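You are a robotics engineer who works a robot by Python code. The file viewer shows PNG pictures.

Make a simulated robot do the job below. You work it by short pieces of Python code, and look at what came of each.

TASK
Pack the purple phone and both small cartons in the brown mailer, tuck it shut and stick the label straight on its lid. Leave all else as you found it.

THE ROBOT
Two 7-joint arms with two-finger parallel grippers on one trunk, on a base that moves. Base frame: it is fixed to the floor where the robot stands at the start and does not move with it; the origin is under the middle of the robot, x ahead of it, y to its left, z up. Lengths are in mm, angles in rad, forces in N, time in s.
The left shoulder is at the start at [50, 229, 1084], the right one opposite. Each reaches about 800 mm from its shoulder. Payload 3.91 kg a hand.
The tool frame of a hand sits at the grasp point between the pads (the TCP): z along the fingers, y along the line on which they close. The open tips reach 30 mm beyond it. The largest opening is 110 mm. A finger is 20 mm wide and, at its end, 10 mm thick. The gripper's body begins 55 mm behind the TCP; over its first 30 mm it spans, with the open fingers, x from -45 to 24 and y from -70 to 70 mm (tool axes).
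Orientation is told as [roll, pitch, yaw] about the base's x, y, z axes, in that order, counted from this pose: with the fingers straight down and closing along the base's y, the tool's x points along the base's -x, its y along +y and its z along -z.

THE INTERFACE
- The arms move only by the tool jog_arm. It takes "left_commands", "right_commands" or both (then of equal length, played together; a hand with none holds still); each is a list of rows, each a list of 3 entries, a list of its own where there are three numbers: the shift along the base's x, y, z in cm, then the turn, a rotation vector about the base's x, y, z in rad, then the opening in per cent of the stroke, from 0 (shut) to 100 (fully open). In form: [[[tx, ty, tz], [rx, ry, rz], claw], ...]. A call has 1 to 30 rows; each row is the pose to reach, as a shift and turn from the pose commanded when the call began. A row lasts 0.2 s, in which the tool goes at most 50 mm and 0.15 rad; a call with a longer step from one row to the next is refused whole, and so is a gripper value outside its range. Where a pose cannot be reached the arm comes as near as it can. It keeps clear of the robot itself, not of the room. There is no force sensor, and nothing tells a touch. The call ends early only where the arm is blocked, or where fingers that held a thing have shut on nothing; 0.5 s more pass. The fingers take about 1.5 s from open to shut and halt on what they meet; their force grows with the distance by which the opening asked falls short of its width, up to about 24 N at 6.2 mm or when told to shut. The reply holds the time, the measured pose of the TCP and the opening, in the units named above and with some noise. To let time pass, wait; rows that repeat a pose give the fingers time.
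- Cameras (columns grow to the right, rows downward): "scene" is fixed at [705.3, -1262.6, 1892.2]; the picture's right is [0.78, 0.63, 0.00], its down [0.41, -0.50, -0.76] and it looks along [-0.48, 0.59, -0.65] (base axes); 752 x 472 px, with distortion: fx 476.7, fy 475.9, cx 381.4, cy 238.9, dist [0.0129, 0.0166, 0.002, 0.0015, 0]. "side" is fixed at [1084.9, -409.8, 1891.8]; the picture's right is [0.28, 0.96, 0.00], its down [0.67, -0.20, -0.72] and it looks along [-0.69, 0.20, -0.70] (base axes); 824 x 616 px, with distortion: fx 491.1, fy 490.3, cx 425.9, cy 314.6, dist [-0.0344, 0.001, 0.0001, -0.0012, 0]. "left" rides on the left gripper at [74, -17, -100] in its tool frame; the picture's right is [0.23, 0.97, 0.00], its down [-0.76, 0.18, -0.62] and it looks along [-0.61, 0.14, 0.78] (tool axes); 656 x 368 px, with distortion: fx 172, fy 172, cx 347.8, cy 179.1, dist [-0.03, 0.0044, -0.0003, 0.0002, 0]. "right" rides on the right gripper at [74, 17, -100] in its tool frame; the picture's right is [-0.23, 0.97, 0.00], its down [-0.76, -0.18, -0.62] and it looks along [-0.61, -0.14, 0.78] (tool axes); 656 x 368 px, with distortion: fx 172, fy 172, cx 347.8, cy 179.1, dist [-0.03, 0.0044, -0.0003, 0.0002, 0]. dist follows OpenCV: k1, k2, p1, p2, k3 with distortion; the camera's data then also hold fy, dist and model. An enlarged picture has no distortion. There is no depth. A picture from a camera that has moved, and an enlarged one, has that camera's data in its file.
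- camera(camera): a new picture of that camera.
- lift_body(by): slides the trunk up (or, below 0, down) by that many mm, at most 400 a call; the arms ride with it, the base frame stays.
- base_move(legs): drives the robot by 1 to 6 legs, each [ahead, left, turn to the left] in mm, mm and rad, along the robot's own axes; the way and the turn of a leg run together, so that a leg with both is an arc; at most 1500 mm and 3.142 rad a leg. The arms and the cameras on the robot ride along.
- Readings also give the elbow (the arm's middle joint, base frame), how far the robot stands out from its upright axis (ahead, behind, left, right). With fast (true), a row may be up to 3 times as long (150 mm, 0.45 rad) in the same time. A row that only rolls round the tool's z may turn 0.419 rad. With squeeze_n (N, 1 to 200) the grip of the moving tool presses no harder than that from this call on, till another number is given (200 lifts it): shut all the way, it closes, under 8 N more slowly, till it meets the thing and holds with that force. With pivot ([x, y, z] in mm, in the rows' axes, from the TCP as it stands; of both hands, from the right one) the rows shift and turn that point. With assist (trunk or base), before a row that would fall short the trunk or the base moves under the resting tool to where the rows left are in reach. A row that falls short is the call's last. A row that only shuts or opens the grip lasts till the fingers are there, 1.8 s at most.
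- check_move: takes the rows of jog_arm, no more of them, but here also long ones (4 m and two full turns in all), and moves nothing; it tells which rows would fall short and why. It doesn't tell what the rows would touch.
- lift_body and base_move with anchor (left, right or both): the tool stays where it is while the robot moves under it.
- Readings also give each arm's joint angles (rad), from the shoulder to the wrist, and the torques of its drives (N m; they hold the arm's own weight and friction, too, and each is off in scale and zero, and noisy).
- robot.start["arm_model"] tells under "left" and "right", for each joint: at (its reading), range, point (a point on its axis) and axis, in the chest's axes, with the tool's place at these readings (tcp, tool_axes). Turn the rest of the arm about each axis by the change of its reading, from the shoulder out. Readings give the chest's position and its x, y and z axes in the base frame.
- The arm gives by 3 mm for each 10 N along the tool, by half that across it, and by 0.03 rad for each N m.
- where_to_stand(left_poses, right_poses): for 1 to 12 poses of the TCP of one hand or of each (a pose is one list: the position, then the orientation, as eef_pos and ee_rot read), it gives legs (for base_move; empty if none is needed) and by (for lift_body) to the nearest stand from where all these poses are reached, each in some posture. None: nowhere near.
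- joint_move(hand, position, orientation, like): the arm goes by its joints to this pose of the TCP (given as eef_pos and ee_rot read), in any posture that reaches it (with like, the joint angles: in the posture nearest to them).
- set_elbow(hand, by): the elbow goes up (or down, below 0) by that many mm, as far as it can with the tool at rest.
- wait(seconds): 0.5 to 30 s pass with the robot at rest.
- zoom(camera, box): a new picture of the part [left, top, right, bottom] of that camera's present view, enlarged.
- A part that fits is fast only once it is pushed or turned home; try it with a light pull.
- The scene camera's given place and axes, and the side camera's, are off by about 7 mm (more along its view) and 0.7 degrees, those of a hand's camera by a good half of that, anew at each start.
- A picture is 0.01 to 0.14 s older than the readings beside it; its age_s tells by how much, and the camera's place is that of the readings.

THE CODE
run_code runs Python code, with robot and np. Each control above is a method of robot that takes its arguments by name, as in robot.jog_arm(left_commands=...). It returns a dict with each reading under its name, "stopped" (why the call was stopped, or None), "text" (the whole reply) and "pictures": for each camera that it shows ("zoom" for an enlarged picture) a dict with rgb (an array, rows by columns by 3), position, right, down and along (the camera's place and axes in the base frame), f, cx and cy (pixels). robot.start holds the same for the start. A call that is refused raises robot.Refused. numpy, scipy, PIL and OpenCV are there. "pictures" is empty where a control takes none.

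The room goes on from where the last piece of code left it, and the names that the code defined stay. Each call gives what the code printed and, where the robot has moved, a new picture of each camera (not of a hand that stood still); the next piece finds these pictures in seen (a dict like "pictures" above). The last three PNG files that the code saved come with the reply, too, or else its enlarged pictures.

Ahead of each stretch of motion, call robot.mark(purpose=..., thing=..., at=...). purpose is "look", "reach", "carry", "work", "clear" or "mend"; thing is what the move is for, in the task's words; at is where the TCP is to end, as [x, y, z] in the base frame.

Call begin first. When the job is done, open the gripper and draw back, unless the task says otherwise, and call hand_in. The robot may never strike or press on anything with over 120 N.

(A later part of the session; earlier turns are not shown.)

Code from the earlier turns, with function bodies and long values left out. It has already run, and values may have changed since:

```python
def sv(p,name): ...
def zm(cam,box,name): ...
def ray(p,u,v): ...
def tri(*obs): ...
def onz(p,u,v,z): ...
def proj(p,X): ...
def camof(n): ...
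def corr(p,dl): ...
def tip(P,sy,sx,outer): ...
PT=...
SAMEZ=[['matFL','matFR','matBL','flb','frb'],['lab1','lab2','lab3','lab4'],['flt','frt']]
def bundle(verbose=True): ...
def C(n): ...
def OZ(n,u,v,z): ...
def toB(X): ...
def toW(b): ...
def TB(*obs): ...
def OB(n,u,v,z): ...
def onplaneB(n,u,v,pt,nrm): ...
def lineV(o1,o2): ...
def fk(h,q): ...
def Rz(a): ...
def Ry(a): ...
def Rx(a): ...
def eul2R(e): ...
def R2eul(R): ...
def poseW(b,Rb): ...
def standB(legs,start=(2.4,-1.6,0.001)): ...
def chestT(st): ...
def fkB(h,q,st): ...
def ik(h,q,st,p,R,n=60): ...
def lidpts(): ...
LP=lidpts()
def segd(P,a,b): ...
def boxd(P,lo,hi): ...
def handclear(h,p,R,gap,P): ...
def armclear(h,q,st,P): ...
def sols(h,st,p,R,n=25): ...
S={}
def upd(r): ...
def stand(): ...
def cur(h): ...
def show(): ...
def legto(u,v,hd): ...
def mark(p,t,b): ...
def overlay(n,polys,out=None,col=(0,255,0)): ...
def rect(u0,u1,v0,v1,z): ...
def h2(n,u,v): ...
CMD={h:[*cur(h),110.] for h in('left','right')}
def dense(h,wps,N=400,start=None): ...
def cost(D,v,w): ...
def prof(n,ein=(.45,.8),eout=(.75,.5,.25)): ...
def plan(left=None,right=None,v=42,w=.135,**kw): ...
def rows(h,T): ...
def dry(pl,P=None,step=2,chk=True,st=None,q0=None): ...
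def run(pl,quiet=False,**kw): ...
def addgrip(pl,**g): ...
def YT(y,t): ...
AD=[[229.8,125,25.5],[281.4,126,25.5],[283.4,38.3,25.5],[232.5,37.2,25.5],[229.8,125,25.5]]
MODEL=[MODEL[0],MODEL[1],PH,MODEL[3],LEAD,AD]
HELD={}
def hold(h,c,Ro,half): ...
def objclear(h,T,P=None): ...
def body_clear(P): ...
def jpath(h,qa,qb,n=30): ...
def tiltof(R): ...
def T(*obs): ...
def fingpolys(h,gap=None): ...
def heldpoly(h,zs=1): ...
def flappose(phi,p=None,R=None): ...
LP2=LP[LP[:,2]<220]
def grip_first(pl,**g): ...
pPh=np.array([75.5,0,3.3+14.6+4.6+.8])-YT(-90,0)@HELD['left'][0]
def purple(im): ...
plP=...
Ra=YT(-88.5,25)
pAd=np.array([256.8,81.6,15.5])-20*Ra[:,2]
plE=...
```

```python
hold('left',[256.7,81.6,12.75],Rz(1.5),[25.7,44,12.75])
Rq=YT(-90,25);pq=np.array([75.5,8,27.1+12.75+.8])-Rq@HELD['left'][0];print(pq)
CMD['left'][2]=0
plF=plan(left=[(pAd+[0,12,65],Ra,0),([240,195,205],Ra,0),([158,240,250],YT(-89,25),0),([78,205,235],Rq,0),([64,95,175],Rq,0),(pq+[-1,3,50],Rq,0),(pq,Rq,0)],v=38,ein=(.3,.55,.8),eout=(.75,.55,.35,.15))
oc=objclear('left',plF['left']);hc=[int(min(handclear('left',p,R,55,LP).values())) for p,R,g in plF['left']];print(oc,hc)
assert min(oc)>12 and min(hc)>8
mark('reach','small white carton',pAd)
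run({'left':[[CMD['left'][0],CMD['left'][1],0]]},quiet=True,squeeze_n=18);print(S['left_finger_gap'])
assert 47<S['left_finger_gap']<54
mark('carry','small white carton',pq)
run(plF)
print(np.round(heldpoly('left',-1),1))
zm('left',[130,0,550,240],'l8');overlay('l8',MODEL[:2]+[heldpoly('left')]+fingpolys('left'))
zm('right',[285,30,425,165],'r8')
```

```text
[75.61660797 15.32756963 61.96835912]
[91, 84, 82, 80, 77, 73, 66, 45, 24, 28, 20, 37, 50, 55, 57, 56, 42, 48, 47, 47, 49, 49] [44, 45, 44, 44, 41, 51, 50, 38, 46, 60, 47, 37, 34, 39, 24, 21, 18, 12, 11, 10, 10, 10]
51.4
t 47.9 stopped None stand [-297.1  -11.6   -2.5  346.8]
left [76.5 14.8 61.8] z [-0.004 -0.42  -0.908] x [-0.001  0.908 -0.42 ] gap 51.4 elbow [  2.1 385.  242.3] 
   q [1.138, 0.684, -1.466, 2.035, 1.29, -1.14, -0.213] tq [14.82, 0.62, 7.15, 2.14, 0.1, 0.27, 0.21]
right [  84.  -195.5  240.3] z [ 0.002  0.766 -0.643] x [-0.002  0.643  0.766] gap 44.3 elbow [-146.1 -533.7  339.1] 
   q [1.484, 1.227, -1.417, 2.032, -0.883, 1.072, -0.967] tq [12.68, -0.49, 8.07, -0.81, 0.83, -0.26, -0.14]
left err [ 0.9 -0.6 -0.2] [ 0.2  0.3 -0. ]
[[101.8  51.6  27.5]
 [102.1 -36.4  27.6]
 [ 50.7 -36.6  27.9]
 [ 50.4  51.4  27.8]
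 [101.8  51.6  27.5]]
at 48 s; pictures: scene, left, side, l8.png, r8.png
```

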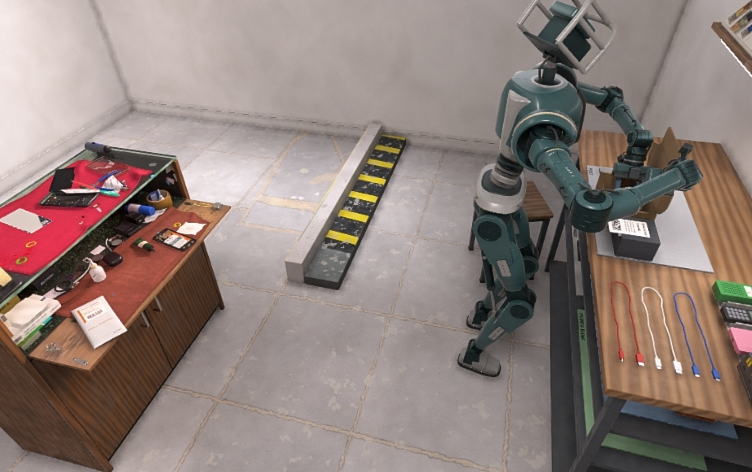

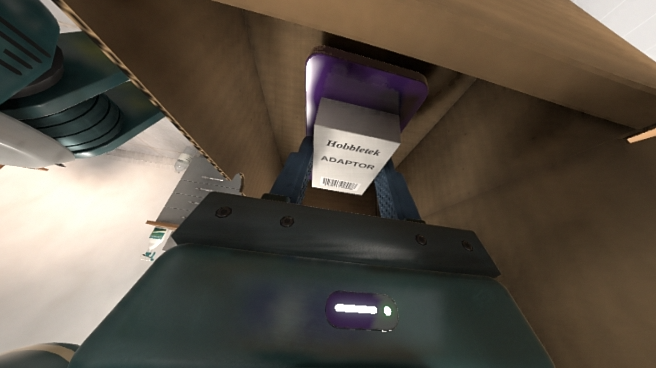

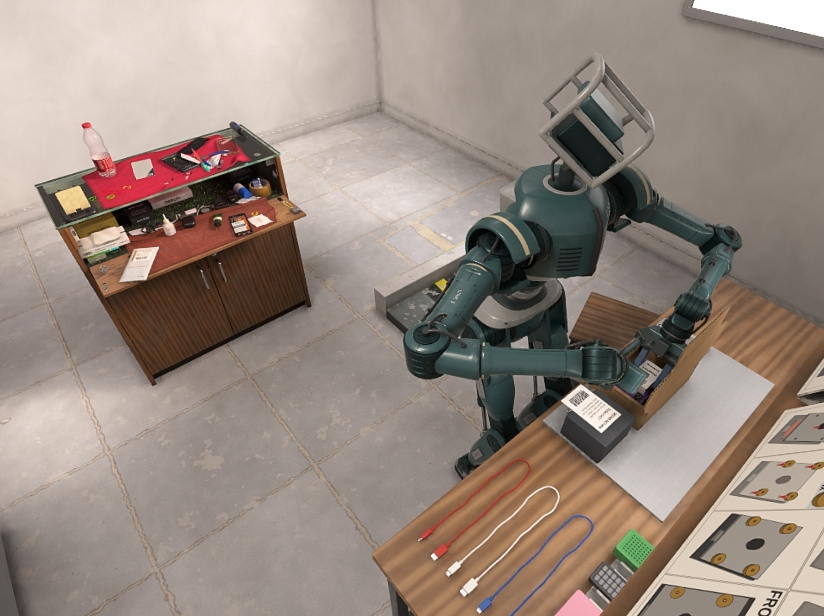

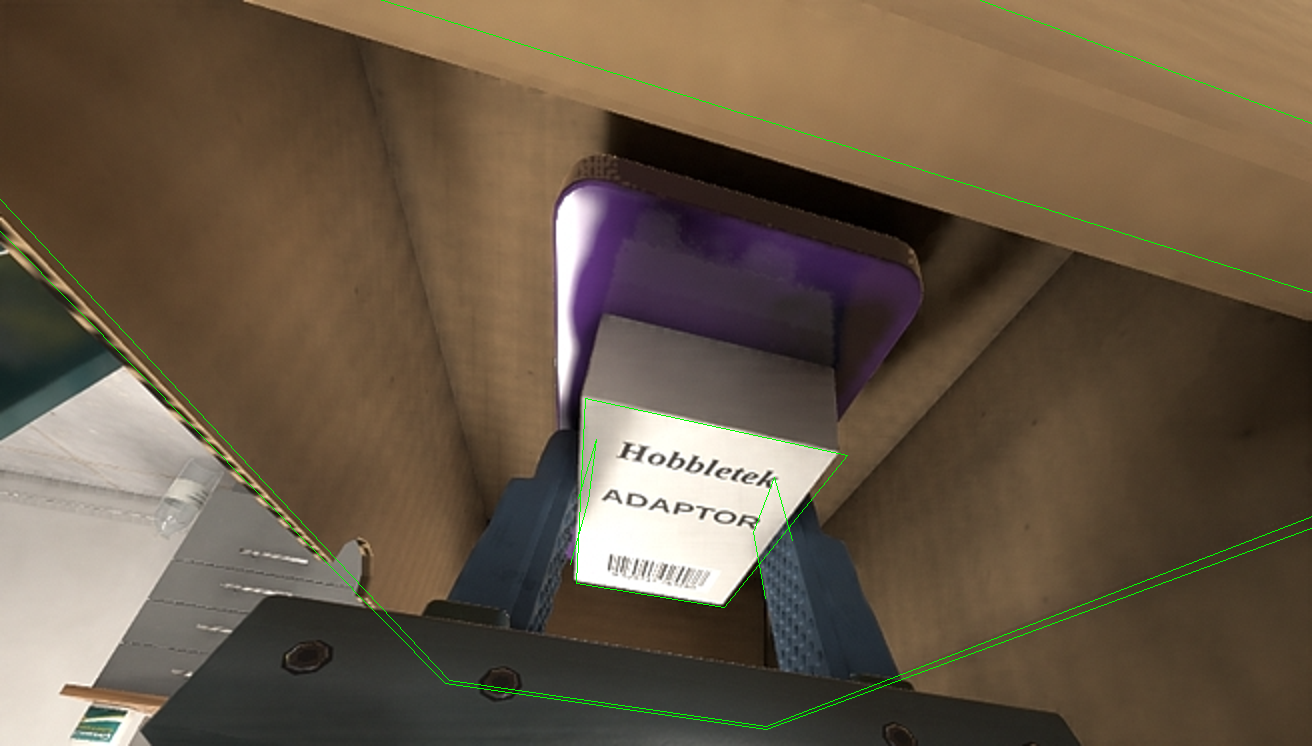

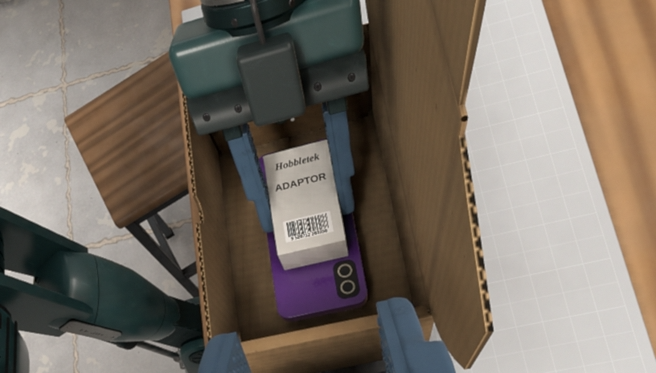

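```python
HG=np.array([148,0,78.5])
def lidM(lam): return Ry(-(90-lam))
def wingpose(h,al,lam,back=0,cv=107.5,gam=40,tipsd=(79,46)):
    sg=1 if h=='left' else -1
    R=YT(-90,sg*gam);p=np.array([148,sg*(cv+tipsd[1]),78.5+tipsd[0]])-(30+back)*R[:,2]
    c=np.array([148,sg*cv,0]);M=Rz(sg*al);p=c+M@(p-c);R=M@R
    M=lidM(lam);return HG+M@(p-HG),M@R
Rf=YT(-90,65);pf=np.array([148,92,268.])
sav={h:list(CMD[h]) for h in CMD}
stA=stand();stB=(-440,0,0,346)
CMD['left'][2]=66
plG=plan(left=[([72,30,125],YT(-90,27),64),([66,115,205],YT(-90,42),52),([100,185,280],YT(-90,60),44),(pf-75*Rf[:,2],Rf,40)])
qs=dry(plG,step=3);CMD['left']=plG['left'][-1]
qs['right']=np.array(S['right_joint angles'])
for t in np.linspace(0,1,10):
    for h in qs: qs[h],_=ik(h,qs[h],tuple(np.array(stA)*(1-t)+t*np.array(stB)),CMD[h][0],CMD[h][1])
def sim(P=None,step=4,**kw):
    pl=plan(**kw);qs.update(dry(pl,chk=False,q0=qs,st=stB,P=P,step=step))
    for h in pl:CMD[h]=pl[h][-1]
sim(left=[(pf,Rf,30)],right=[(*wingpose('right',0,90,55),30),(*wingpose('right',0,90),30)])
sim(P=LP2,left=[(*flappose(a),0) for a in np.linspace(0,108,12)[1:]])
sim(P=LP2,left=[(*flappose(108,pf-60*Rf[:,2]),40),(*wingpose('left',0,90,60),30),(*wingpose('left',0,90),30)])
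BOXP=LP[LP[:,2]<80]
sim(P=BOXP,**{h:[(*wingpose(h,a,90),0) for a in np.linspace(0,94,10)[1:]] for h in CMD})
sim(P=BOXP,step=2,**{h:[(*wingpose(h,94,a),0) for a in np.linspace(90,42,8)[1:]] for h in CMD})
CMD.update(sav)
```

```text
left 11 rows
  2 [ 70  44 146] q [ 1.24  0.84 -1.33  2.18  1.51 -1.19 -0.24] e0 el [-16 423 280] arm 50 {'body': 15, 'wrist': 29, 'cam': 59, 'fing': 33}
  5 [ 69 136 225] q [ 1.17  1.28 -1.09  2.2   2.04 -1.07 -0.73] e0 el [-122  502  314] arm 160 {'body': 51, 'wrist': 95, 'cam': 116, 'fing': 40}
  8 [124 176 293] q [ 1.16  1.28 -0.98  1.91  2.44 -1.14 -1.05] e0 el [-125  503  315] arm 217 {'body': 115, 'wrist': 142, 'cam': 141, 'fing': 40}
  10 [148 160 300] q [ 1.19  1.18 -0.99  1.83  2.41 -1.14 -1.03] e0 el [-97 490 307] arm 207 {'body': 105, 'wrist': 127, 'cam': 124, 'fing': 32}
every row is in reach
left 6 rows
  3 [148 106 274] q [ 1.35  0.59 -1.09  1.11  2.26 -1.28 -1.17] e0 el [-127  385  295] arm 147 {'body': 45, 'wrist': 68, 'cam': 66, 'fing': 15}
  5 [148  92 268] q [ 1.34  0.56 -1.1   1.11  2.25 -1.26 -1.16] e0 el [-124  380  292] arm 132 {'body': 30, 'wrist': 53, 'cam': 52, 'fing': 14}
right 6 rows
  3 [ 148 -191  198] q [ 1.52  0.68 -1.49  1.07 -0.97  1.35 -1.24] e0 el [-137 -409  336] arm 168 {'body': 65, 'wrist': 88, 'cam': 86, 'fing': 14}
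  5 [ 148 -173  180] q [ 1.49  0.66 -1.5   1.09 -0.99  1.3  -1.23] e0 el [-133 -402  328] arm 143 {'body': 40, 'wrist': 63, 'cam': 63, 'fing': 14}
left 17 rows
  3 [130  92 264] q [ 1.22  0.7  -1.04  1.42  2.14 -0.99 -1.4 ] e0 el [-153  416  271] arm 139 {'body': 57, 'wrist': 75, 'cam': 48, 'fing': 31}
  7 [112  92 250] q [ 1.02  0.8  -0.94  1.66  2.03 -0.71 -1.8 ] e0 el [-189  439  237] arm 134 {'body': 53, 'wrist': 69, 'cam': 42, 'fing': 28}
  11 [103  92 229] q [ 0.73  0.74 -0.74  1.72  2.07 -0.57 -2.46] e0 el [-220  429  179] arm 122 {'body': 45, 'wrist': 59, 'cam': 35, 'fing': 24}
  15 [105  92 210] q [ 0.43  0.32 -0.21  1.63  1.81 -0.92 -2.97] e0 el [-249  323   86] arm 111 {'body': 24, 'wrist': 47, 'cam': 31, 'fing': 19}
  16 [105  92 209] q [ 0.41  0.07  0.04  1.63  1.57 -1.17 -2.97] e3 el [-249  252   70] arm 111 {'body': 22, 'wrist': 46, 'cam': 31, 'fing': 18}
left 20 rows
  3 [ 90 174 204] q [ 0.38  0.15  0.23  1.7   1.51 -1.36 -2.71] e0 el [-259  280   69] arm 184 {'body': 77, 'wrist': 107, 'cam': 117, 'fing': 32}
  7 [108 193 211] q [ 0.51  0.28  0.13  1.71  1.3  -1.46 -2.07] e0 el [-228  318   96] arm 193 {'body': 90, 'wrist': 114, 'cam': 134, 'fing': 21}
  11 [124 203 218] q [ 0.74  0.35 -0.    1.55  1.19 -1.7  -1.58] e0 el [-179  335  145] arm 195 {'body': 94, 'wrist': 116, 'cam': 140, 'fing': 17}
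  15 [143 210 224] q [ 1.02  0.33 -0.14  1.18  1.14 -1.95 -1.26] e0 el [-129  327  210] arm 187 {'body': 98, 'wrist': 121, 'cam': 147, 'fing': 23}
  19 [148 173 180] q [ 1.01  0.28 -0.23  1.09  1.13 -1.89 -1.19] e0 el [-126  310  203] arm 136 {'body': 40, 'wrist': 63, 'cam': 91, 'fing': 14}
left 15 rows
  3 [121 167 180] q [ 0.78  0.3  -0.16  1.54  1.   -1.78 -0.7 ] e0 el [-167  317  148] arm 205 {'body': 144, 'wrist': 180, 'cam': 190, 'fing': 80}
  7 [ 96 146 180] q [ 0.62  0.23 -0.21  1.9   0.63 -1.74 -0.14] e0 el [-198  297  111] arm 185 {'body': 125, 'wrist': 160, 'cam': 144, 'fing': 73}
  11 [ 83 116 180] q [ 0.6   0.09 -0.4   1.99  0.13 -1.84  0.35] e0 el [-199  250  102] arm 156 {'body': 124, 'wrist': 146, 'cam': 122, 'fing': 73}
  14 [ 83 103 180] q [ 0.63  0.02 -0.47  1.95 -0.05 -1.89  0.51] e0 el [-194  227  105] arm 146 {'body': 124, 'wrist': 146, 'cam': 121, 'fing': 73}
right 15 rows
  3 [ 121 -167  180] q [ 1.55  0.86 -1.61  1.54 -1.2   0.91 -0.61] e0 el [-173 -452  341] arm 258 {'body': 144, 'wrist': 180, 'cam': 211, 'fing': 80}
  7 [  96 -146  180] q [ 1.71  0.89 -1.81  1.9  -1.85  0.78  0.51] e0 el [-181 -457  370] arm 230 {'body': 125, 'wrist': 160, 'cam': 198, 'fing': 73}
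  11 [  83 -116  180] q [ 1.7   0.68 -1.79  1.99 -2.22  1.19  1.37] e0 el [-139 -409  375] arm 213 {'body': 115, 'wrist': 146, 'cam': 189, 'fing': 73}
  14 [  83 -103  180] q [ 1.7   0.57 -1.78  1.95 -2.23  1.35  1.58] e0 el [-120 -380  376] arm 213 {'body': 115, 'wrist': 146, 'cam': 190, 'fing': 73}
left 9 rows
  1 [ 68 103 169] q [ 0.5   0.09 -0.54  2.07 -0.15 -1.74  0.57] e0 el [-226  245   82] arm 154 {'body': 105, 'wrist': 123, 'cam': 101, 'fing': 63}
  3 [ 48 103 147] q [ 0.3   0.2  -0.65  2.17 -0.37 -1.44  0.71] e0 el [-284  277   58] arm 156 {'body': 69, 'wrist': 88, 'cam': 76, 'fing': 45}
  5 [ 34 103 120] q [ 0.13  0.28 -0.72  2.13 -0.71 -1.11  0.96] e0 el [-337  302   49] arm 135 {'body': 34, 'wrist': 59, 'cam': 67, 'fing': 25}
  7 [ 29 103 102] q [ 0.04  0.3  -0.74  2.04 -1.   -0.93  1.2 ] e0 el [-362  307   47] arm 126 {'body': 21, 'wrist': 48, 'cam': 64, 'fing': 11}
  8 [ 29 103  98] q [ 0.03  0.3  -0.74  2.02 -1.06 -0.91  1.26] e0 el [-366  307   46] arm 125 {'body': 20, 'wrist': 47, 'cam': 63, 'fing': 8}
right 9 rows
  1 [  68 -103  169] q [ 1.66  0.58 -1.85  2.07 -2.48  1.4   1.74] e0 el [-121 -383  365] arm 191 {'body': 92, 'wrist': 123, 'cam': 169, 'fing': 63}
  3 [  48 -103  147] q [ 1.72  0.48 -2.14  2.17 -2.83  1.49  2.11] e0 el [-109 -358  377] arm 159 {'body': 56, 'wrist': 88, 'cam': 133, 'fing': 45}
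  5 [  34 -103  120] q [ 1.86  0.07 -2.54  2.12 -2.83  1.68  2.65] e16 el [ -88 -240  417] arm 140 {'body': 30, 'wrist': 59, 'cam': 100, 'fing': 25}
  7 [  29 -103  102] q [ 1.75 -0.02 -2.54  2.04 -2.83  1.87  2.69] e41 el [ -82 -212  384] arm 136 {'body': 21, 'wrist': 48, 'cam': 84, 'fing': 11}
  8 [  29 -103   98] q [ 1.73 -0.03 -2.54  2.02 -2.83  1.9   2.7 ] e46 el [ -82 -207  378] arm 135 {'body': 20, 'wrist': 47, 'cam': 81, 'fing': 8}
at 48 s; pictures: scene, side
```

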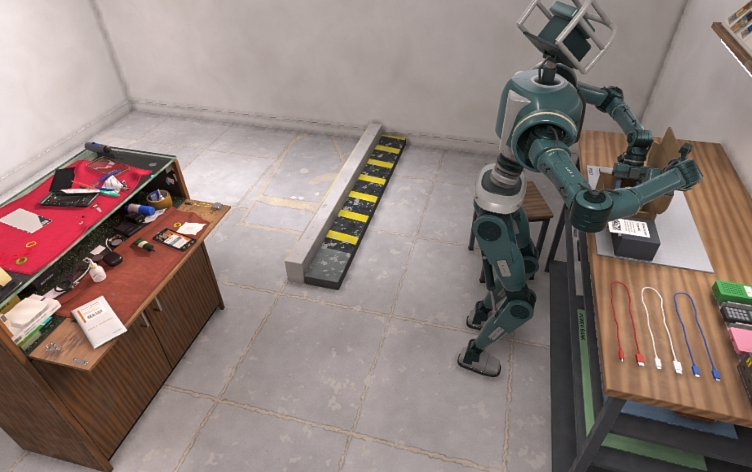

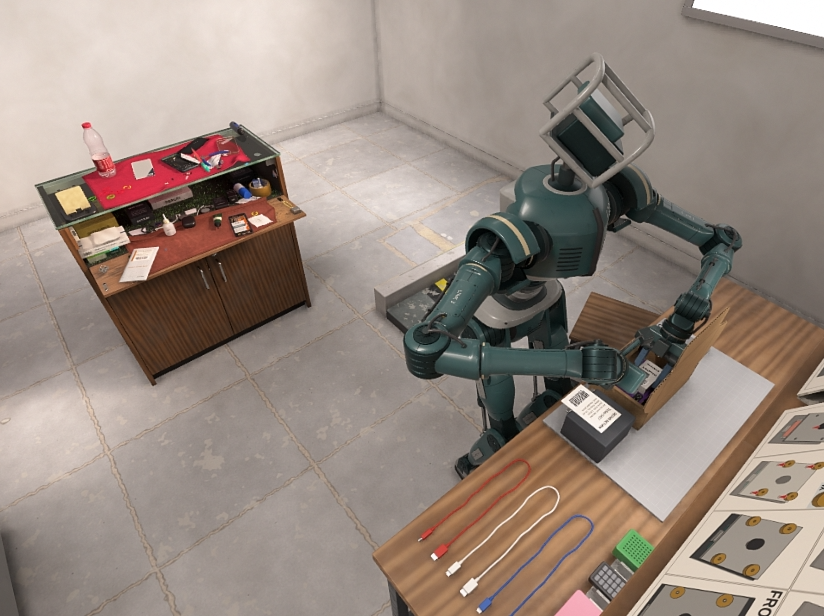

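```python
Rf=YT(-90,-68);pf=np.array([148,-92,266.])
sav={h:list(CMD[h]) for h in CMD}
CMD['left'][2]=66
pw,Rw=wingpose('left',0,90,55)
plG=plan(left=[([72,30,125],YT(-90,27),64),([66,120,190],YT(-90,34),50),([98,205,228],Rw,36),(pw,Rw,30)])
qs=dry(plG,step=2);CMD['left']=plG['left'][-1]
qs['right']=np.array(S['right_joint angles']);q_r0=qs['right'].copy()
for t in np.linspace(0,1,10):
    for h in qs: qs[h],_=ik(h,qs[h],tuple(np.array(stA)*(1-t)+t*np.array(stB)),CMD[h][0],CMD[h][1])
st=stB
pb=pf-85*Rf[:,2]
qb,e=ik('right',[1.4,.7,-1.15,1.1,2.3,-1.3,1.95],stB,pb,Rf);print(qb,e)
for nm,qa in(('ride',q_r0),('anchored',qs['right'])):
    TT,ac=jpath('right',qa,qb,14);PP=np.array([t[0] for t in TT])
    print(nm,'dev',segd(PP,PP[0],PP[-1]).max(),[(np.round(t[0]).astype(int).tolist(),int(min(handclear('right',t[0],t[1],44,LP).values()))) for t in TT])
qs['right']=qb;CMD['right']=[pb,Rf,44]
sim(right=[(pf,Rf,30)],left=[(*wingpose('left',0,90),30)])
sim(P=LP2,right=[(*flappose(a),0) for a in np.linspace(0,108,12)[1:]])
_wp=wingpose
def wingpose(h,al,lam,back=0,cv=107.5,gam=40,tipsd=(79,46)):
    sg=1 if h=='left' else -1
    R=YT(-90*sg,gam);p=np.array([148,sg*(cv+tipsd[1]),78.5+tipsd[0]])-(30+back)*R[:,2]
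    c=np.array([148,sg*cv,0]);M=Rz(sg*al);p=c+M@(p-c);R=M@R
    M=lidM(lam);return HG+M@(p-HG),M@R
sim(P=LP2,right=[(*flappose(108,pf-60*Rf[:,2]),40),(*wingpose('right',0,90,60),30),(*wingpose('right',0,90),30)])
sim(P=BOXP,**{h:[(*wingpose(h,a,90),0) for a in np.linspace(0,94,10)[1:]] for h in CMD})
sim(P=BOXP,step=2,**{h:[(*wingpose(h,94,a),0) for a in np.linspace(90,42,8)[1:]] for h in CMD})
CMD.update(sav)
```

```text
left 11 rows
  1 [ 73  23 108] q [ 1.21  0.74 -1.4   2.11  1.39 -1.19 -0.2 ] e0 el [ -1 399 263] arm 37 {'body': 12, 'wrist': 26, 'cam': 54, 'fing': 25}
  3 [ 68  71 164] q [ 1.25  0.95 -1.28  2.21  1.6  -1.19 -0.32] e0 el [-38 447 290] arm 71 {'body': 18, 'wrist': 36, 'cam': 70, 'fing': 37}
  5 [ 68 138 199] q [ 1.24  1.21 -1.17  2.22  1.86 -1.18 -0.58] e0 el [-102  493  313] arm 139 {'body': 39, 'wrist': 82, 'cam': 108, 'fing': 42}
  7 [ 93 202 227] q [ 1.23  1.35 -1.1   2.06  2.09 -1.26 -0.87] e0 el [-140  509  326] arm 203 {'body': 95, 'wrist': 126, 'cam': 152, 'fing': 27}
  9 [139 208 224] q [ 1.25  1.23 -1.11  1.87  2.07 -1.32 -0.93] e0 el [-107  495  317] arm 199 {'body': 96, 'wrist': 119, 'cam': 146, 'fing': 18}
  10 [148 208 223] q [ 1.25  1.2  -1.11  1.84  2.06 -1.33 -0.94] e0 el [-100  492  315] arm 197 {'body': 95, 'wrist': 118, 'cam': 144, 'fing': 22}
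every row is in reach
[ 1.38941952  0.67872017 -1.10402833  1.02575662  2.39021959 -1.40260193
  1.88447193] 5.804621909635928e-05
ride dev 158.3671526432352 [([-51, -167, 240], 139), ([-16, -142, 291], 125), ([28, -135, 343], 89), ([79, -146, 387], 83), ([131, -172, 414], 103), ([180, -205, 422], 125), ([220, -237, 409], 134), ([248, -261, 381], 138), ([261, -272, 343], 125), ([258, -266, 306], 124), ([242, -247, 278], 118), ([215, -219, 267], 65), ([182, -191, 274], 40), ([148, -171, 298], 41)]
anchored dev 209.47386653242302 [([85, -195, 240], 33), ([114, -167, 292], 36), ([148, -160, 345], 51), ([186, -172, 390], 103), ([224, -200, 417], 126), ([259, -234, 424], 146), ([286, -265, 410], 168), ([303, -286, 380], 152), ([306, -291, 341], 129), ([295, -280, 303], 124), ([271, -255, 275], 122), ([236, -222, 264], 83), ([193, -192, 272], 44), ([148, -171, 298], 41)]
left 5 rows
  3 [148 176 184] q [ 1.35  0.63 -1.19  1.09  1.93 -1.42 -1.17] e0 el [-134  397  296] arm 148 {'body': 45, 'wrist': 68, 'cam': 96, 'fing': 14}
  4 [148 173 180] q [ 1.34  0.63 -1.19  1.09  1.93 -1.41 -1.17] e0 el [-133  396  294] arm 143 {'body': 40, 'wrist': 63, 'cam': 91, 'fing': 14}
right 5 rows
  3 [148 -99 269] q [ 1.34  0.59 -1.14  1.11  2.35 -1.24  1.92] e0 el [-128 -387  293] arm 140 {'body': 38, 'wrist': 61, 'cam': 84, 'fing': 15}
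  4 [148 -92 266] q [ 1.34  0.58 -1.14  1.11  2.34 -1.22  1.92] e0 el [-126 -383  292] arm 133 {'body': 30, 'wrist': 53, 'cam': 76, 'fing': 14}
right 17 rows
  3 [131 -92 262] q [ 1.23  0.71 -1.08  1.39  2.24 -0.98  1.66] e0 el [-154 -417  272] arm 132 {'body': 39, 'wrist': 69, 'cam': 116, 'fing': 30}
  7 [114 -92 249] q [ 1.03  0.79 -0.96  1.61  2.15 -0.73  1.22] e0 el [-186 -437  237] arm 127 {'body': 35, 'wrist': 63, 'cam': 112, 'fing': 28}
  11 [105 -92 229] q [ 0.76  0.73 -0.75  1.67  2.17 -0.63  0.59] e0 el [-215 -426  182] arm 116 {'body': 25, 'wrist': 53, 'cam': 101, 'fing': 23}
  15 [107 -92 211] q [ 0.58  0.58 -0.54  1.58  2.22 -0.73 -0.01] e0 el [-231 -389  133] arm 105 {'body': 15, 'wrist': 41, 'cam': 90, 'fing': 18}
  16 [107 -92 210] q [ 0.57  0.56 -0.53  1.57  2.22 -0.75 -0.06] e0 el [-231 -385  129] arm 105 {'body': 14, 'wrist': 40, 'cam': 89, 'fing': 17}
right 18 rows
  3 [  95 -176  206] q [ 0.58  0.69 -0.42  1.47  2.29 -1.08 -0.24] e0 el [-242 -421  152] arm 173 {'body': 63, 'wrist': 96, 'cam': 130, 'fing': 22}
  7 [ 114 -195  213] q [ 0.88  0.67 -0.54  1.21  2.12 -1.44 -0.55] e0 el [-187 -412  199] arm 182 {'body': 77, 'wrist': 103, 'cam': 131, 'fing': 4}
  11 [ 132 -205  220] q [ 1.12  0.61 -0.68  1.07  1.88 -1.64 -0.9 ] e0 el [-148 -397  248] arm 194 {'body': 91, 'wrist': 114, 'cam': 140, 'fing': 11}
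  15 [ 148 -193  204] q [ 1.21  0.56 -0.79  1.07  1.67 -1.64 -1.14] e0 el [-132 -382  265] arm 174 {'body': 71, 'wrist': 94, 'cam': 121, 'fing': 14}
  17 [ 148 -173  180] q [ 1.17  0.54 -0.81  1.09  1.65 -1.58 -1.13] e0 el [-132 -375  252] arm 143 {'body': 40, 'wrist': 63, 'cam': 91, 'fing': 14}
left 15 rows
  3 [121 167 180] q [ 1.3   0.84 -1.24  1.54  1.74 -1.08 -0.56] e0 el [-175  447  294] arm 258 {'body': 144, 'wrist': 180, 'cam': 190, 'fing': 80}
  7 [ 96 146 180] q [ 1.35  0.89 -1.36  1.9   1.19 -1.    0.42] e0 el [-184  458  304] arm 230 {'body': 125, 'wrist': 160, 'cam': 144, 'fing': 73}
  11 [ 83 116 180] q [ 1.36  0.69 -1.4   1.99  0.8  -1.39  1.18] e0 el [-143  411  298] arm 213 {'body': 124, 'wrist': 146, 'cam': 122, 'fing': 73}
  14 [ 83 103 180] q [ 1.37  0.58 -1.41  1.95  0.75 -1.56  1.38] e0 el [-124  381  295] arm 211 {'body': 124, 'wrist': 146, 'cam': 121, 'fing': 73}
right 15 rows
  3 [ 121 -167  180] q [ 1.02  0.72 -0.79  1.54  1.49 -1.32 -0.55] e0 el [-175 -422  231] arm 258 {'body': 144, 'wrist': 180, 'cam': 190, 'fing': 80}
  7 [  96 -146  180] q [ 0.97  0.76 -0.86  1.9   1.04 -1.27  0.27] e0 el [-189 -432  223] arm 229 {'body': 125, 'wrist': 160, 'cam': 144, 'fing': 73}
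  11 [  83 -116  180] q [ 1.    0.57 -0.96  1.99  0.61 -1.61  0.93] e0 el [-156 -381  210] arm 203 {'body': 124, 'wrist': 146, 'cam': 122, 'fing': 73}
  14 [  83 -103  180] q [ 1.02  0.46 -1.    1.95  0.5  -1.76  1.11] e0 el [-141 -351  207] arm 191 {'body': 124, 'wrist': 146, 'cam': 121, 'fing': 73}
left 9 rows
  1 [ 68 103 169] q [ 1.32  0.61 -1.48  2.07  0.52 -1.56  1.5 ] e0 el [-132  390  283] arm 191 {'body': 105, 'wrist': 123, 'cam': 101, 'fing': 63}
  3 [ 48 103 147] q [ 1.23  0.62 -1.63  2.17  0.1  -1.58  1.67] e0 el [-142  393  256] arm 159 {'body': 69, 'wrist': 88, 'cam': 76, 'fing': 45}
  5 [ 34 103 120] q [ 1.12  0.6  -1.79  2.13 -0.34 -1.63  1.81] e0 el [-151  388  227] arm 135 {'body': 34, 'wrist': 59, 'cam': 67, 'fing': 25}
  7 [ 29 103 102] q [ 1.06  0.57 -1.88  2.04 -0.58 -1.66  1.91] e0 el [-156  380  208] arm 126 {'body': 21, 'wrist': 48, 'cam': 64, 'fing': 11}
  8 [ 29 103  98] q [ 1.05  0.56 -1.89  2.02 -0.62 -1.67  1.92] e0 el [-157  378  205] arm 125 {'body': 20, 'wrist': 47, 'cam': 63, 'fing': 8}
right 9 rows
  1 [  68 -103  169] q [ 0.95  0.51 -1.07  2.07  0.31 -1.69  1.2 ] e0 el [-157 -365  193] arm 180 {'body': 105, 'wrist': 123, 'cam': 101, 'fing': 63}
  3 [  48 -103  147] q [ 0.84  0.58 -1.23  2.17 -0.08 -1.59  1.34] e0 el [-184 -382  171] arm 157 {'body': 69, 'wrist': 88, 'cam': 76, 'fing': 45}
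  5 [  34 -103  120] q [ 0.73  0.6  -1.37  2.13 -0.51 -1.49  1.51] e0 el [-210 -389  150] arm 135 {'body': 34, 'wrist': 59, 'cam': 67, 'fing': 25}
  7 [  29 -103  102] q [ 0.67  0.6  -1.45  2.04 -0.77 -1.45  1.64] e0 el [-222 -388  139] arm 126 {'body': 21, 'wrist': 48, 'cam': 64, 'fing': 11}
  8 [  29 -103   98] q [ 0.66  0.6  -1.46  2.02 -0.82 -1.45  1.67] e0 el [-224 -387  136] arm 125 {'body': 20, 'wrist': 47, 'cam': 63, 'fing': 8}
at 48 s; pictures: scene, side
```

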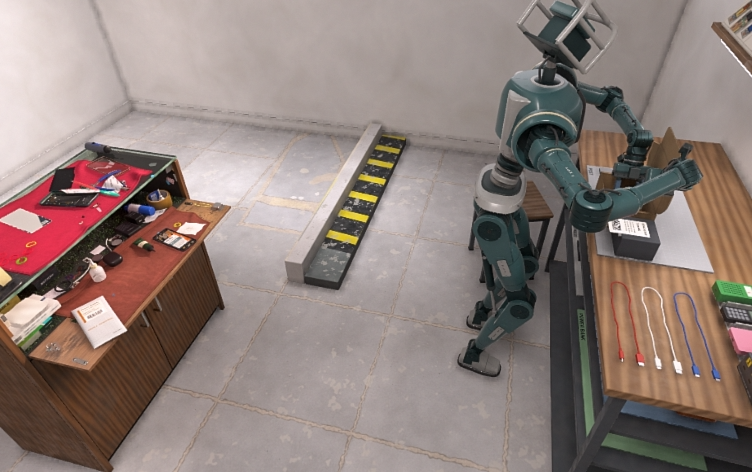

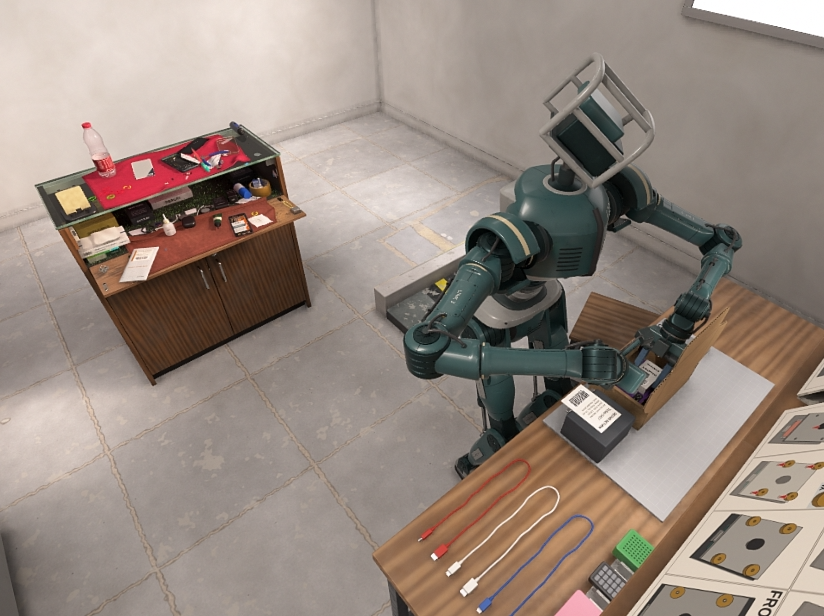

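```python
CMD['left'][2]=66
pw,Rw=wingpose('left',0,90,58)
plG=plan(left=[([72,30,125],YT(-90,27),66),([66,120,190],YT(-90,34),50),([98,208,231],Rw,36),(pw,Rw,30)])
mark('clear','small white carton',[72,30,125])
run({'left':[[CMD['left'][0],CMD['left'][1],66]]},quiet=True)
assert S['left_finger_gap']>61
mark('reach','left wing of the mailer lid',pw)
run(plG,quiet=True)
lg=legto(-435,0,0);print(lg)
r=upd(robot.base_move(legs=[lg],anchor='left'));print(r['text'].split('\n')[-1]);show()
print(cur('left')[0]-CMD['left'][0])
```

```text
[-136.8645549781667, 9.599532519066598, 0.04324234360862489]
chest axes: [[0.9123, 0.4095, -0.0002], [-0.4095, 0.9123, -0.0001], [0.0002, 0.0002, 1.0]]
t 54.4 stopped None stand [-4.306e+02  3.000e-01 -1.000e-01  3.482e+02]
left [151.3 209.9 224.3] z [ 0.001 -0.645 -0.764] x [ 0.003  0.764 -0.645] gap 30.4 elbow [-131.2  415.6  310.7] 
   q [1.4, 0.698, -1.154, 1.1, 1.962, -1.513, -1.175] tq [20.09, 1.35, 6.9, 1.52, 0.62, 0.17, 0.15]
right [ -41.6 -166.3  240. ] z [-0.032  0.765 -0.643] x [-0.03   0.643  0.766] gap 44.3 elbow [-259.4 -515.   336.1] 
   q [1.484, 1.227, -1.417, 2.032, -0.883, 1.072, -0.967] tq [12.93, -0.52, 7.86, -1.08, 0.84, -0.22, -0.16]
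[ 3.25532679 -0.16779629 -0.61191099]
at 54 s; pictures: scene, right, left, side
```

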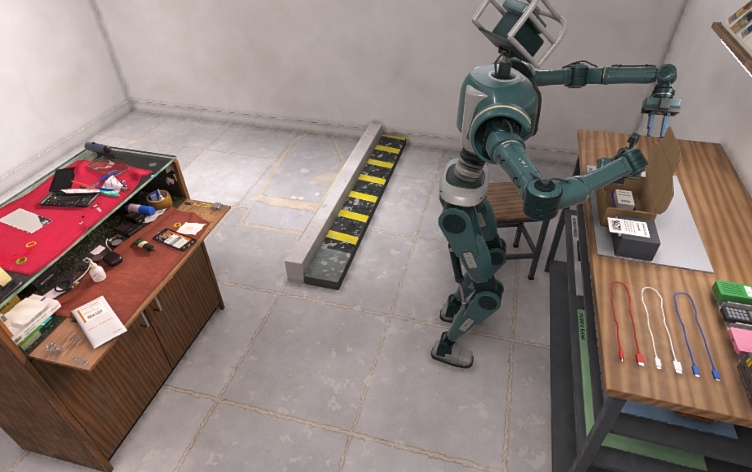

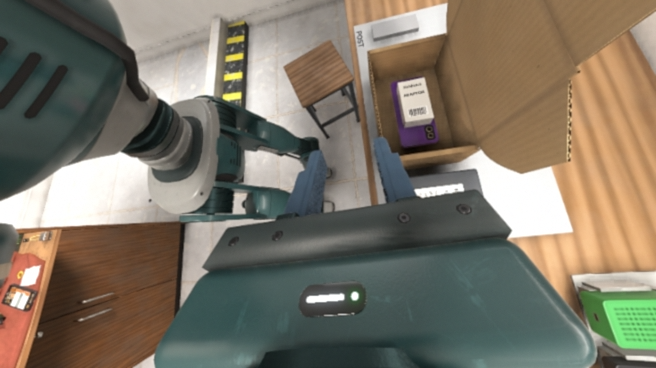

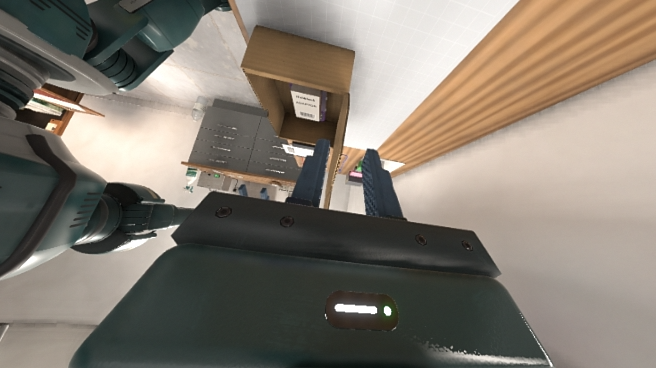

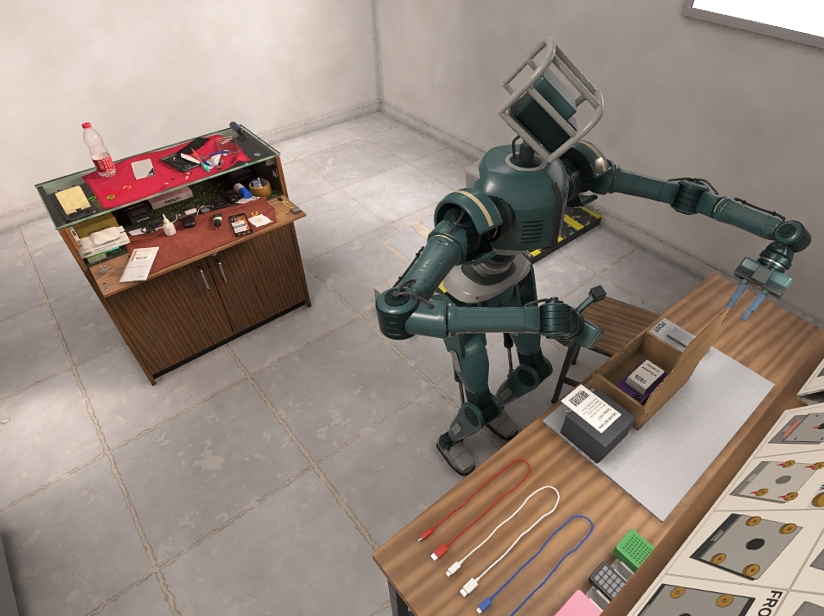

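```python
for h in CMD: CMD[h]=[*cur(h),CMD[h][2]]
CRE=[[[146.5,-107.5,80],[146.5,-107.5,216]],[[146.5,107.5,80],[146.5,107.5,216]],[[146.5,-104,223],[146.5,104,223]]]
zm('right',[350,0,656,200],'r9');overlay('r9',MODEL[:2]+CRE)
zm('side',[580,290,760,440],'d9');overlay('d9',MODEL[:2]+[[np.array(a)+[3,0,0] for a in c] for c in CRE]+fingpolys('left'))
zm('left',[220,10,440,220],'l9');overlay('l9',MODEL[:2]+CRE+fingpolys('left'))
```

```text
at 54 s; pictures: r9.png, d9.png, l9.png
```

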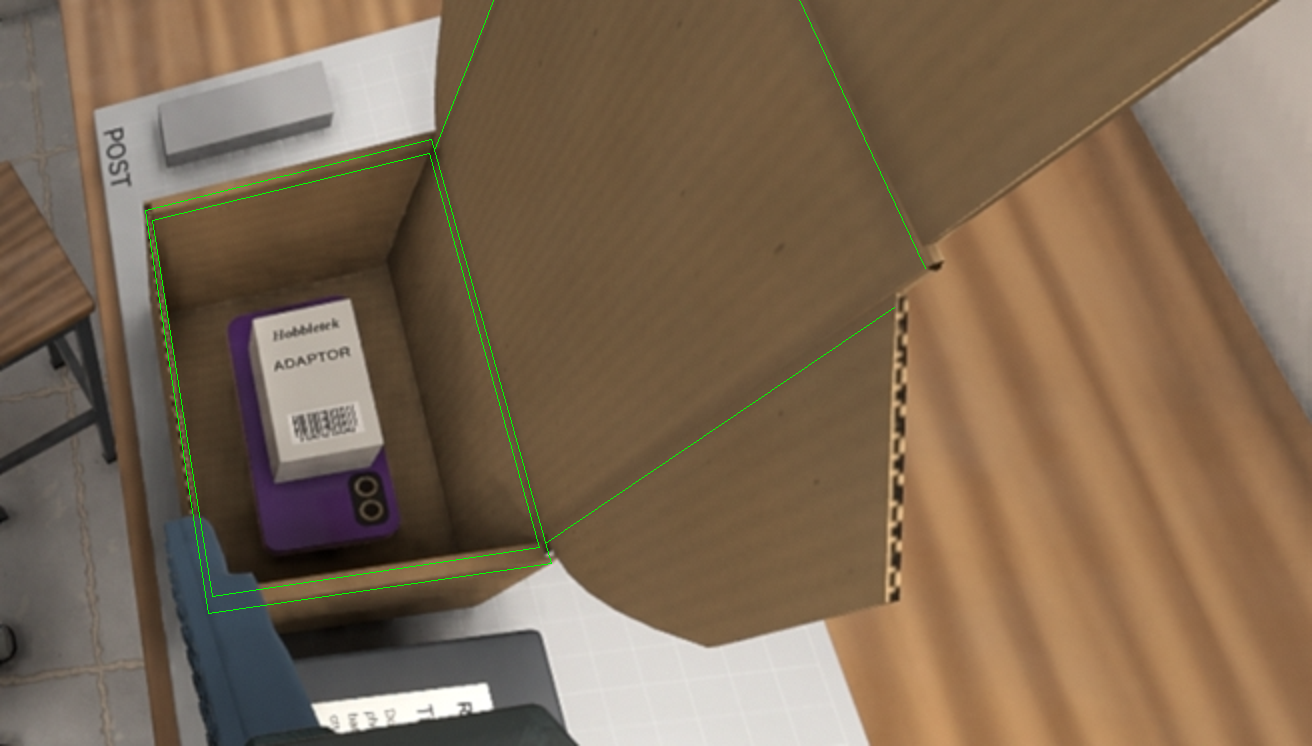

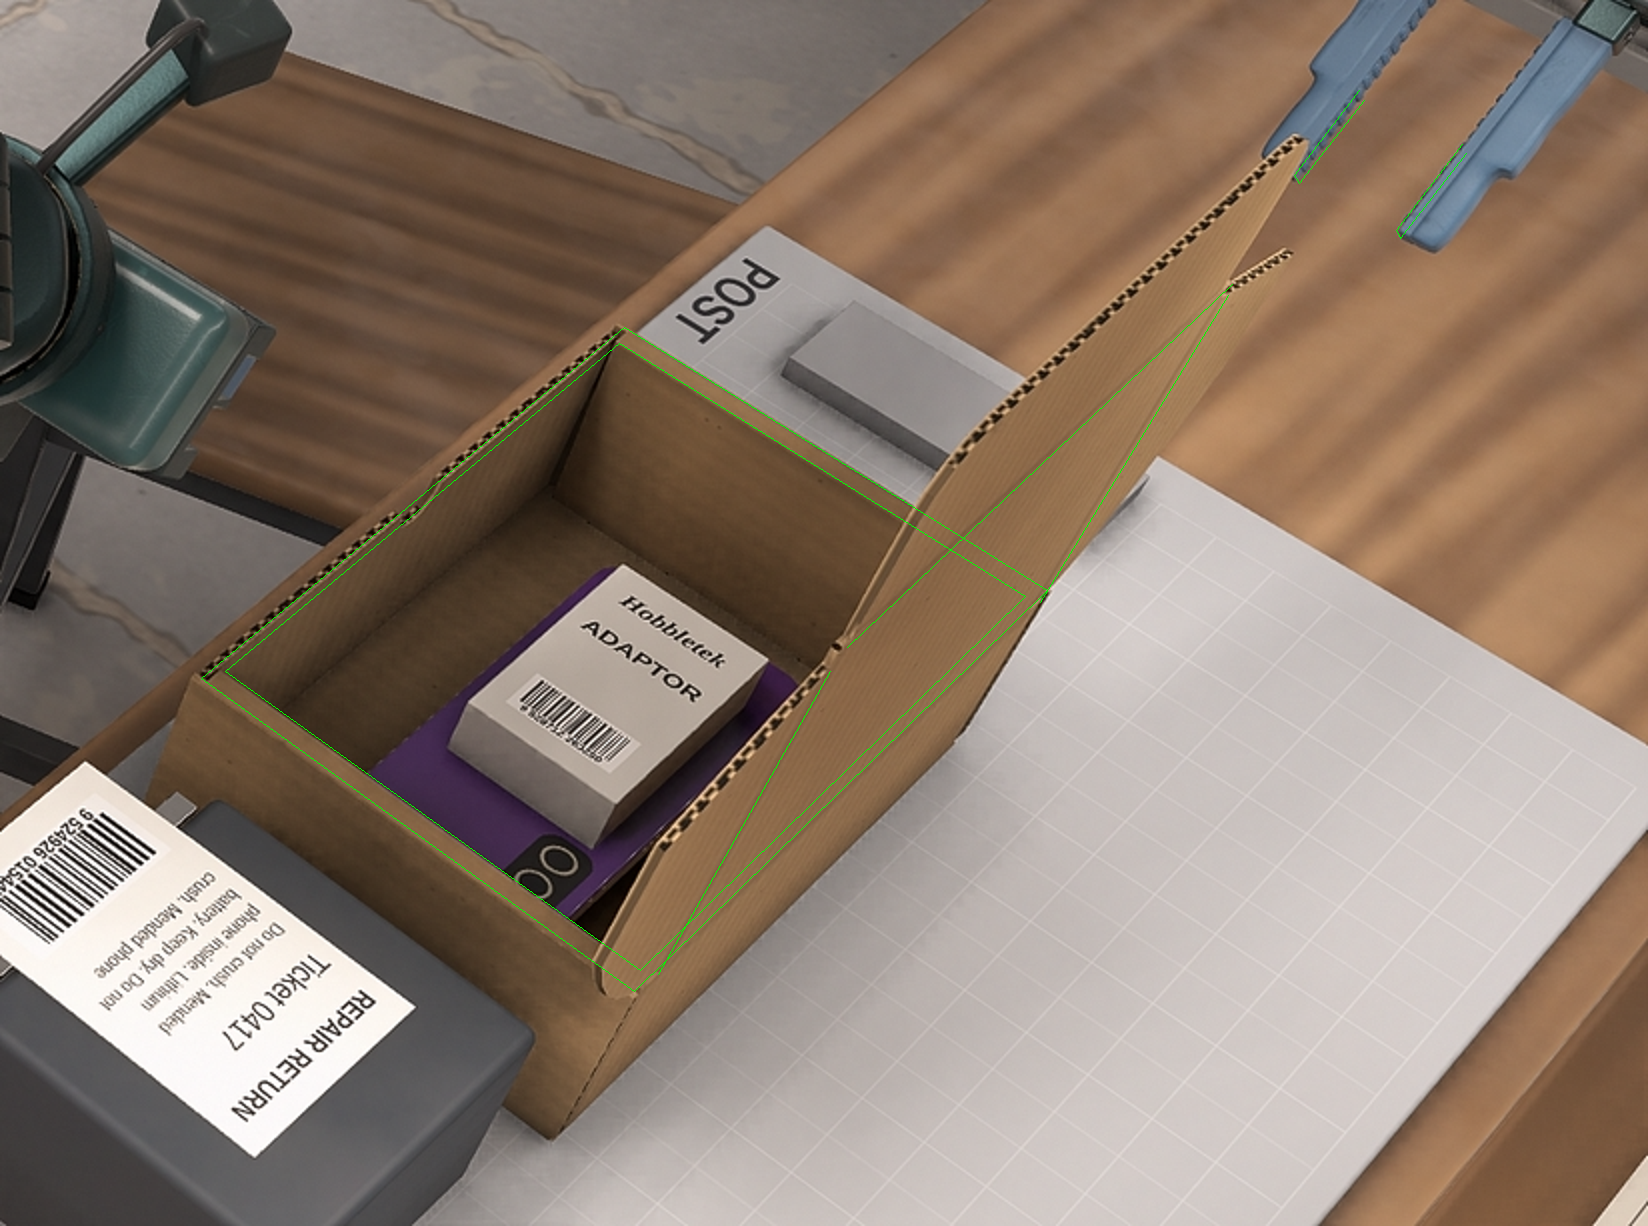

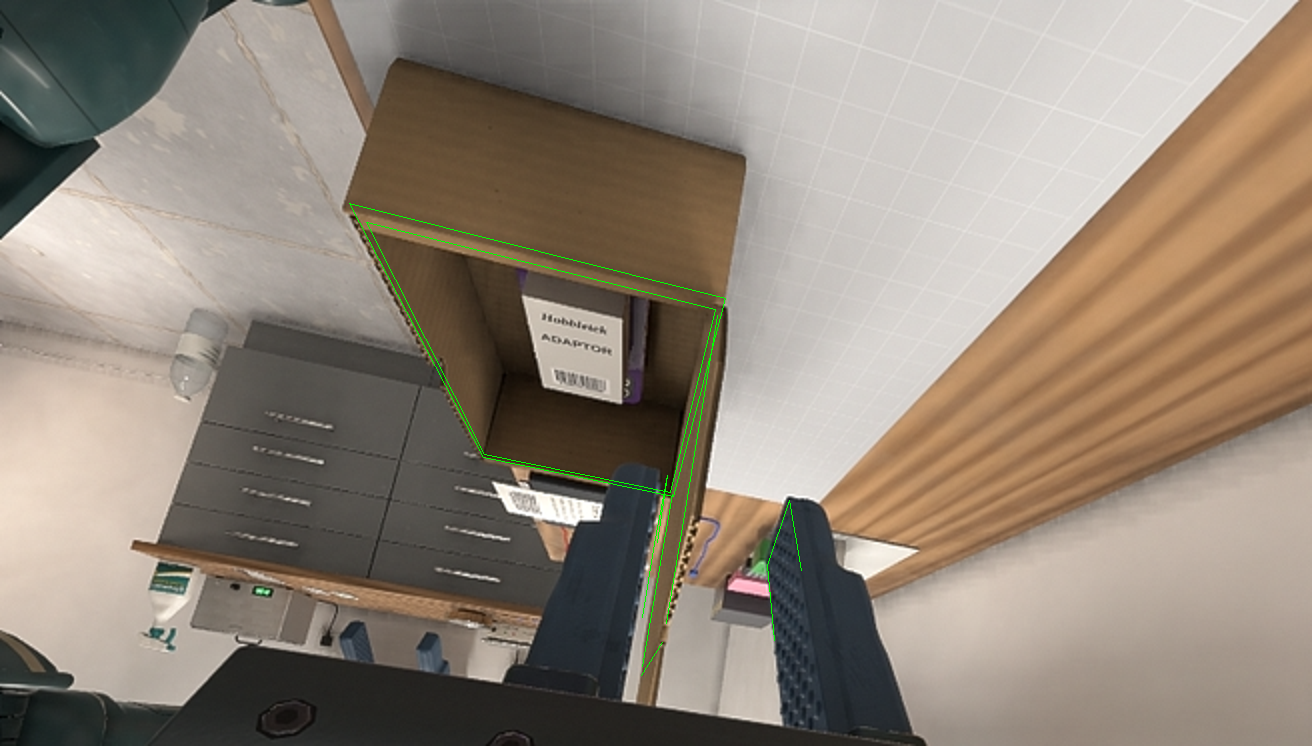

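```python
PT['flt']+=[h2('r9',144,204),h2('l9',344,207)];PT['matFL']+=[h2('r9',95,110),h2('r5',216,407),h2('l3',910,87)]
PT['flb']+=[h2('l9',396,59)];PT['blb']=[h2('l1',938,448),h2('l9',746,155),h2('l3',226,549)]
PT['hole']=[('s_lidlow',445,62),('d_lidlow',536,120),h2('r9',937,265)]
PT['wingR']=[('s_lidlow',448,186),('d_lidlow',361,320),h2('r9',894,601)]
PT['wingRroot']=[('s_lidlow',441,76),('d_lidlow',521,141),h2('r9',902,295)]
PT['wingRlow']=[('s_lidlow',412,276),('d_lidlow',295,438),h2('r9',711,647)]
PT['lab4']+=[h2('r9',488,684)]
PT['pl1']+=[h2('r5',415,339)];PT['pl3']+=[h2('r5',529,465)]
PT['lead1']+=[h2('r2',657,240)];PT['lead2']+=[h2('r2',783,204)]
SAMEZ[0].append('blb')
XX=bundle()
for n in ('flt','frt','flb','frb','blb','hole','wingR','wingRroot','wingRlow','wingL','lab1','lab2','lab3','lab4'):print(n,toB(XX[n]))
def P2(n,u,v,pt,nr): return onplaneB(*h2(n,u,v),pt,nr)
print('wing crease',[P2('r9',*uv,[146.5,0,0],[1,0,0]) for uv in[(650,453),(800,350),(870,303)]])
print('flap crease',[P2('r9',*uv,[146.5,0,0],[1,0,0]) for uv in[(830,40),(900,190)]])
print('flap edge',[P2('r9',*uv,[146.5,0,0],[1,0,0]) for uv in[(935,243),(1130,98),(1262,0)]])
print('R wall',[P2('r9',*uv,[0,0,78],[0,0,1]) for uv in[(400,566),(400,582),(300,166),(300,180)]])
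st=stand();pb=pf-85*Rf[:,2]
qb,e=ik('right',[1.4,.7,-1.15,1.1,2.3,-1.3,1.95],st,pb,Rf);print(qb,e)
TT,ac=jpath('right',np.array(S['right_joint angles']),qb,14)
print([(np.round(t[0]).astype(int).tolist(),int(min(handclear('right',t[0],t[1],44,LP).values()))) for t in TT])
```

```text
scene [-5.8 -6.   2.6] [ 0.3  -0.2  -0.21]
side [-2.3 -3.3  3.4] [-0.16 -0.08 -0.85]
left [ 2.3 -0.1 -0.9] [-0.21 -0.28  0.01]
right [-1.   0.4 -4.8] [-0.18  0.06 -0.12]
flt [372.1 414.1 954.7] [1.0, 0.9, 1.1, 0.4, 0.4, 1.1, 1.6]
frt [467.3 203.1 955.1] [1.7, 0.8, 2.8, 1.6, 0.7, 0.7]
flb [372.1 414.  877.7] [0.7, 1.0, 1.6, 1.6]
frb [467.2 205.5 876.9] [0.1, 0.1]
flapL [ 518.6  448.1 1166.9] [0.2, 0.2]
wingL [ 484.9  524.9 1068.6] [0.1, 0.6, 0.7, 0.8]
matFL [282.1 565.7 876.8] [0.9, 0.5, 0.1, 0.9, 1.4, 0.6, 1.0]
matFR [511.9  55.9 876.4] [1.1, 0.7, 0.7, 1.1]
matBL [581.9 701.2 877. ] [0.7, 0.3, 0.4]
lab1 [486.5 154.7 952.6] [0.1, 0.0, 0.1]
lab2 [517.6  85.2 952.5] [0.1, 0.1, 0.1]
lab3 [621.7 132.6 953.1] [0.3, 0.1, 0.7, 0.7]
lab4 [590.4 201.9 953.2] [0.4, 0.7, 0.4, 0.3, 0.4]
lead1 [619.  380.4 892.8] [0.3, 0.2, 0.2]
lead2 [647.5 417.9 893.5] [0.3, 0.6, 0.3]
blb [508.9 474.7 877.2] [0.7, 0.4, 0.3]
pl1 [344.3 562.8 896.9] [0.3, 0.3, 0.4, 1.3, 0.9, 1.0]
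pl2 [364.5 572.1 897. ] [0.6, 0.8, 0.2, 0.2, 1.3]
pl3 [383.1 532.  896.9] [0.9, 0.8, 1.1, 1.0, 0.7]
pl4 [362.6 522.5 896.8] [0.3, 0.4, 0.0, 0.6]
hole [ 597.4  273.5 1100.3] [0.4, 0.4, 0.3]
wingR [ 624.5  214.2 1070.4] [0.3, 0.2, 0.1]
wingRroot [ 598.1  271.9 1093.3] [0.1, 0.7, 0.7]
wingRlow [ 625.4  214.4 1017.7] [1.3, 0.9, 0.6]
rms 0.5712468740688533
flt [1.000e-01 1.151e+02 7.970e+01]
frt [   0.2 -116.3   80.1]
flb [  0.  115.    2.7]
frb [   1.1 -114.1    1.9]
blb [149.8 114.2   2.2]
hole [ 147.8 -105.6  225.3]
wingR [ 148.1 -170.9  195.4]
wingRroot [ 147.8 -107.4  218.3]
wingRlow [ 149.  -171.   142.7]
wingL [148.4 169.9 193.6]
lab1 [  -2.2 -168.4   77.6]
lab2 [  -2.3 -244.6   77.5]
lab3 [ 112.  -244.    78.1]
lab4 [ 111.9 -168.    78.2]
wing crease [array([ 146.5, -103.6,  146.4]), array([ 146.5, -104.1,  197.9]), array([ 146.5, -104.6,  214.2])]
flap crease [array([146.5, -44.1, 226. ]), array([146.5, -86.6, 226.2])]
flap edge [array([ 146.5, -101.8,  227.7]), array([ 146.5, -101. ,  255.1]), array([ 146.5, -100.6,  268.1])]
R wall [array([  88.1, -109.3,   78. ]), array([  86.6, -116.8,   78. ]), array([ 82.8, 117.8,  78. ]), array([ 81.3, 109.2,  78. ])]
[ 1.37130241  0.71161894 -1.10105176  1.09092955  2.39416138 -1.37786493
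  1.89963887] 2.406387052666696e-05
[([-42, -168, 242], 140), ([-9, -142, 293], 118), ([34, -134, 344], 85), ([83, -145, 387], 82), ([134, -169, 414], 103), ([182, -201, 422], 123), ([221, -233, 410], 131), ([249, -256, 382], 136), ([261, -267, 345], 124), ([259, -262, 308], 123), ([242, -243, 280], 117), ([216, -217, 268], 65), ([183, -190, 274], 41), ([148, -171, 298], 41)]
at 54 s; pictures: none, as the robot has not moved
```

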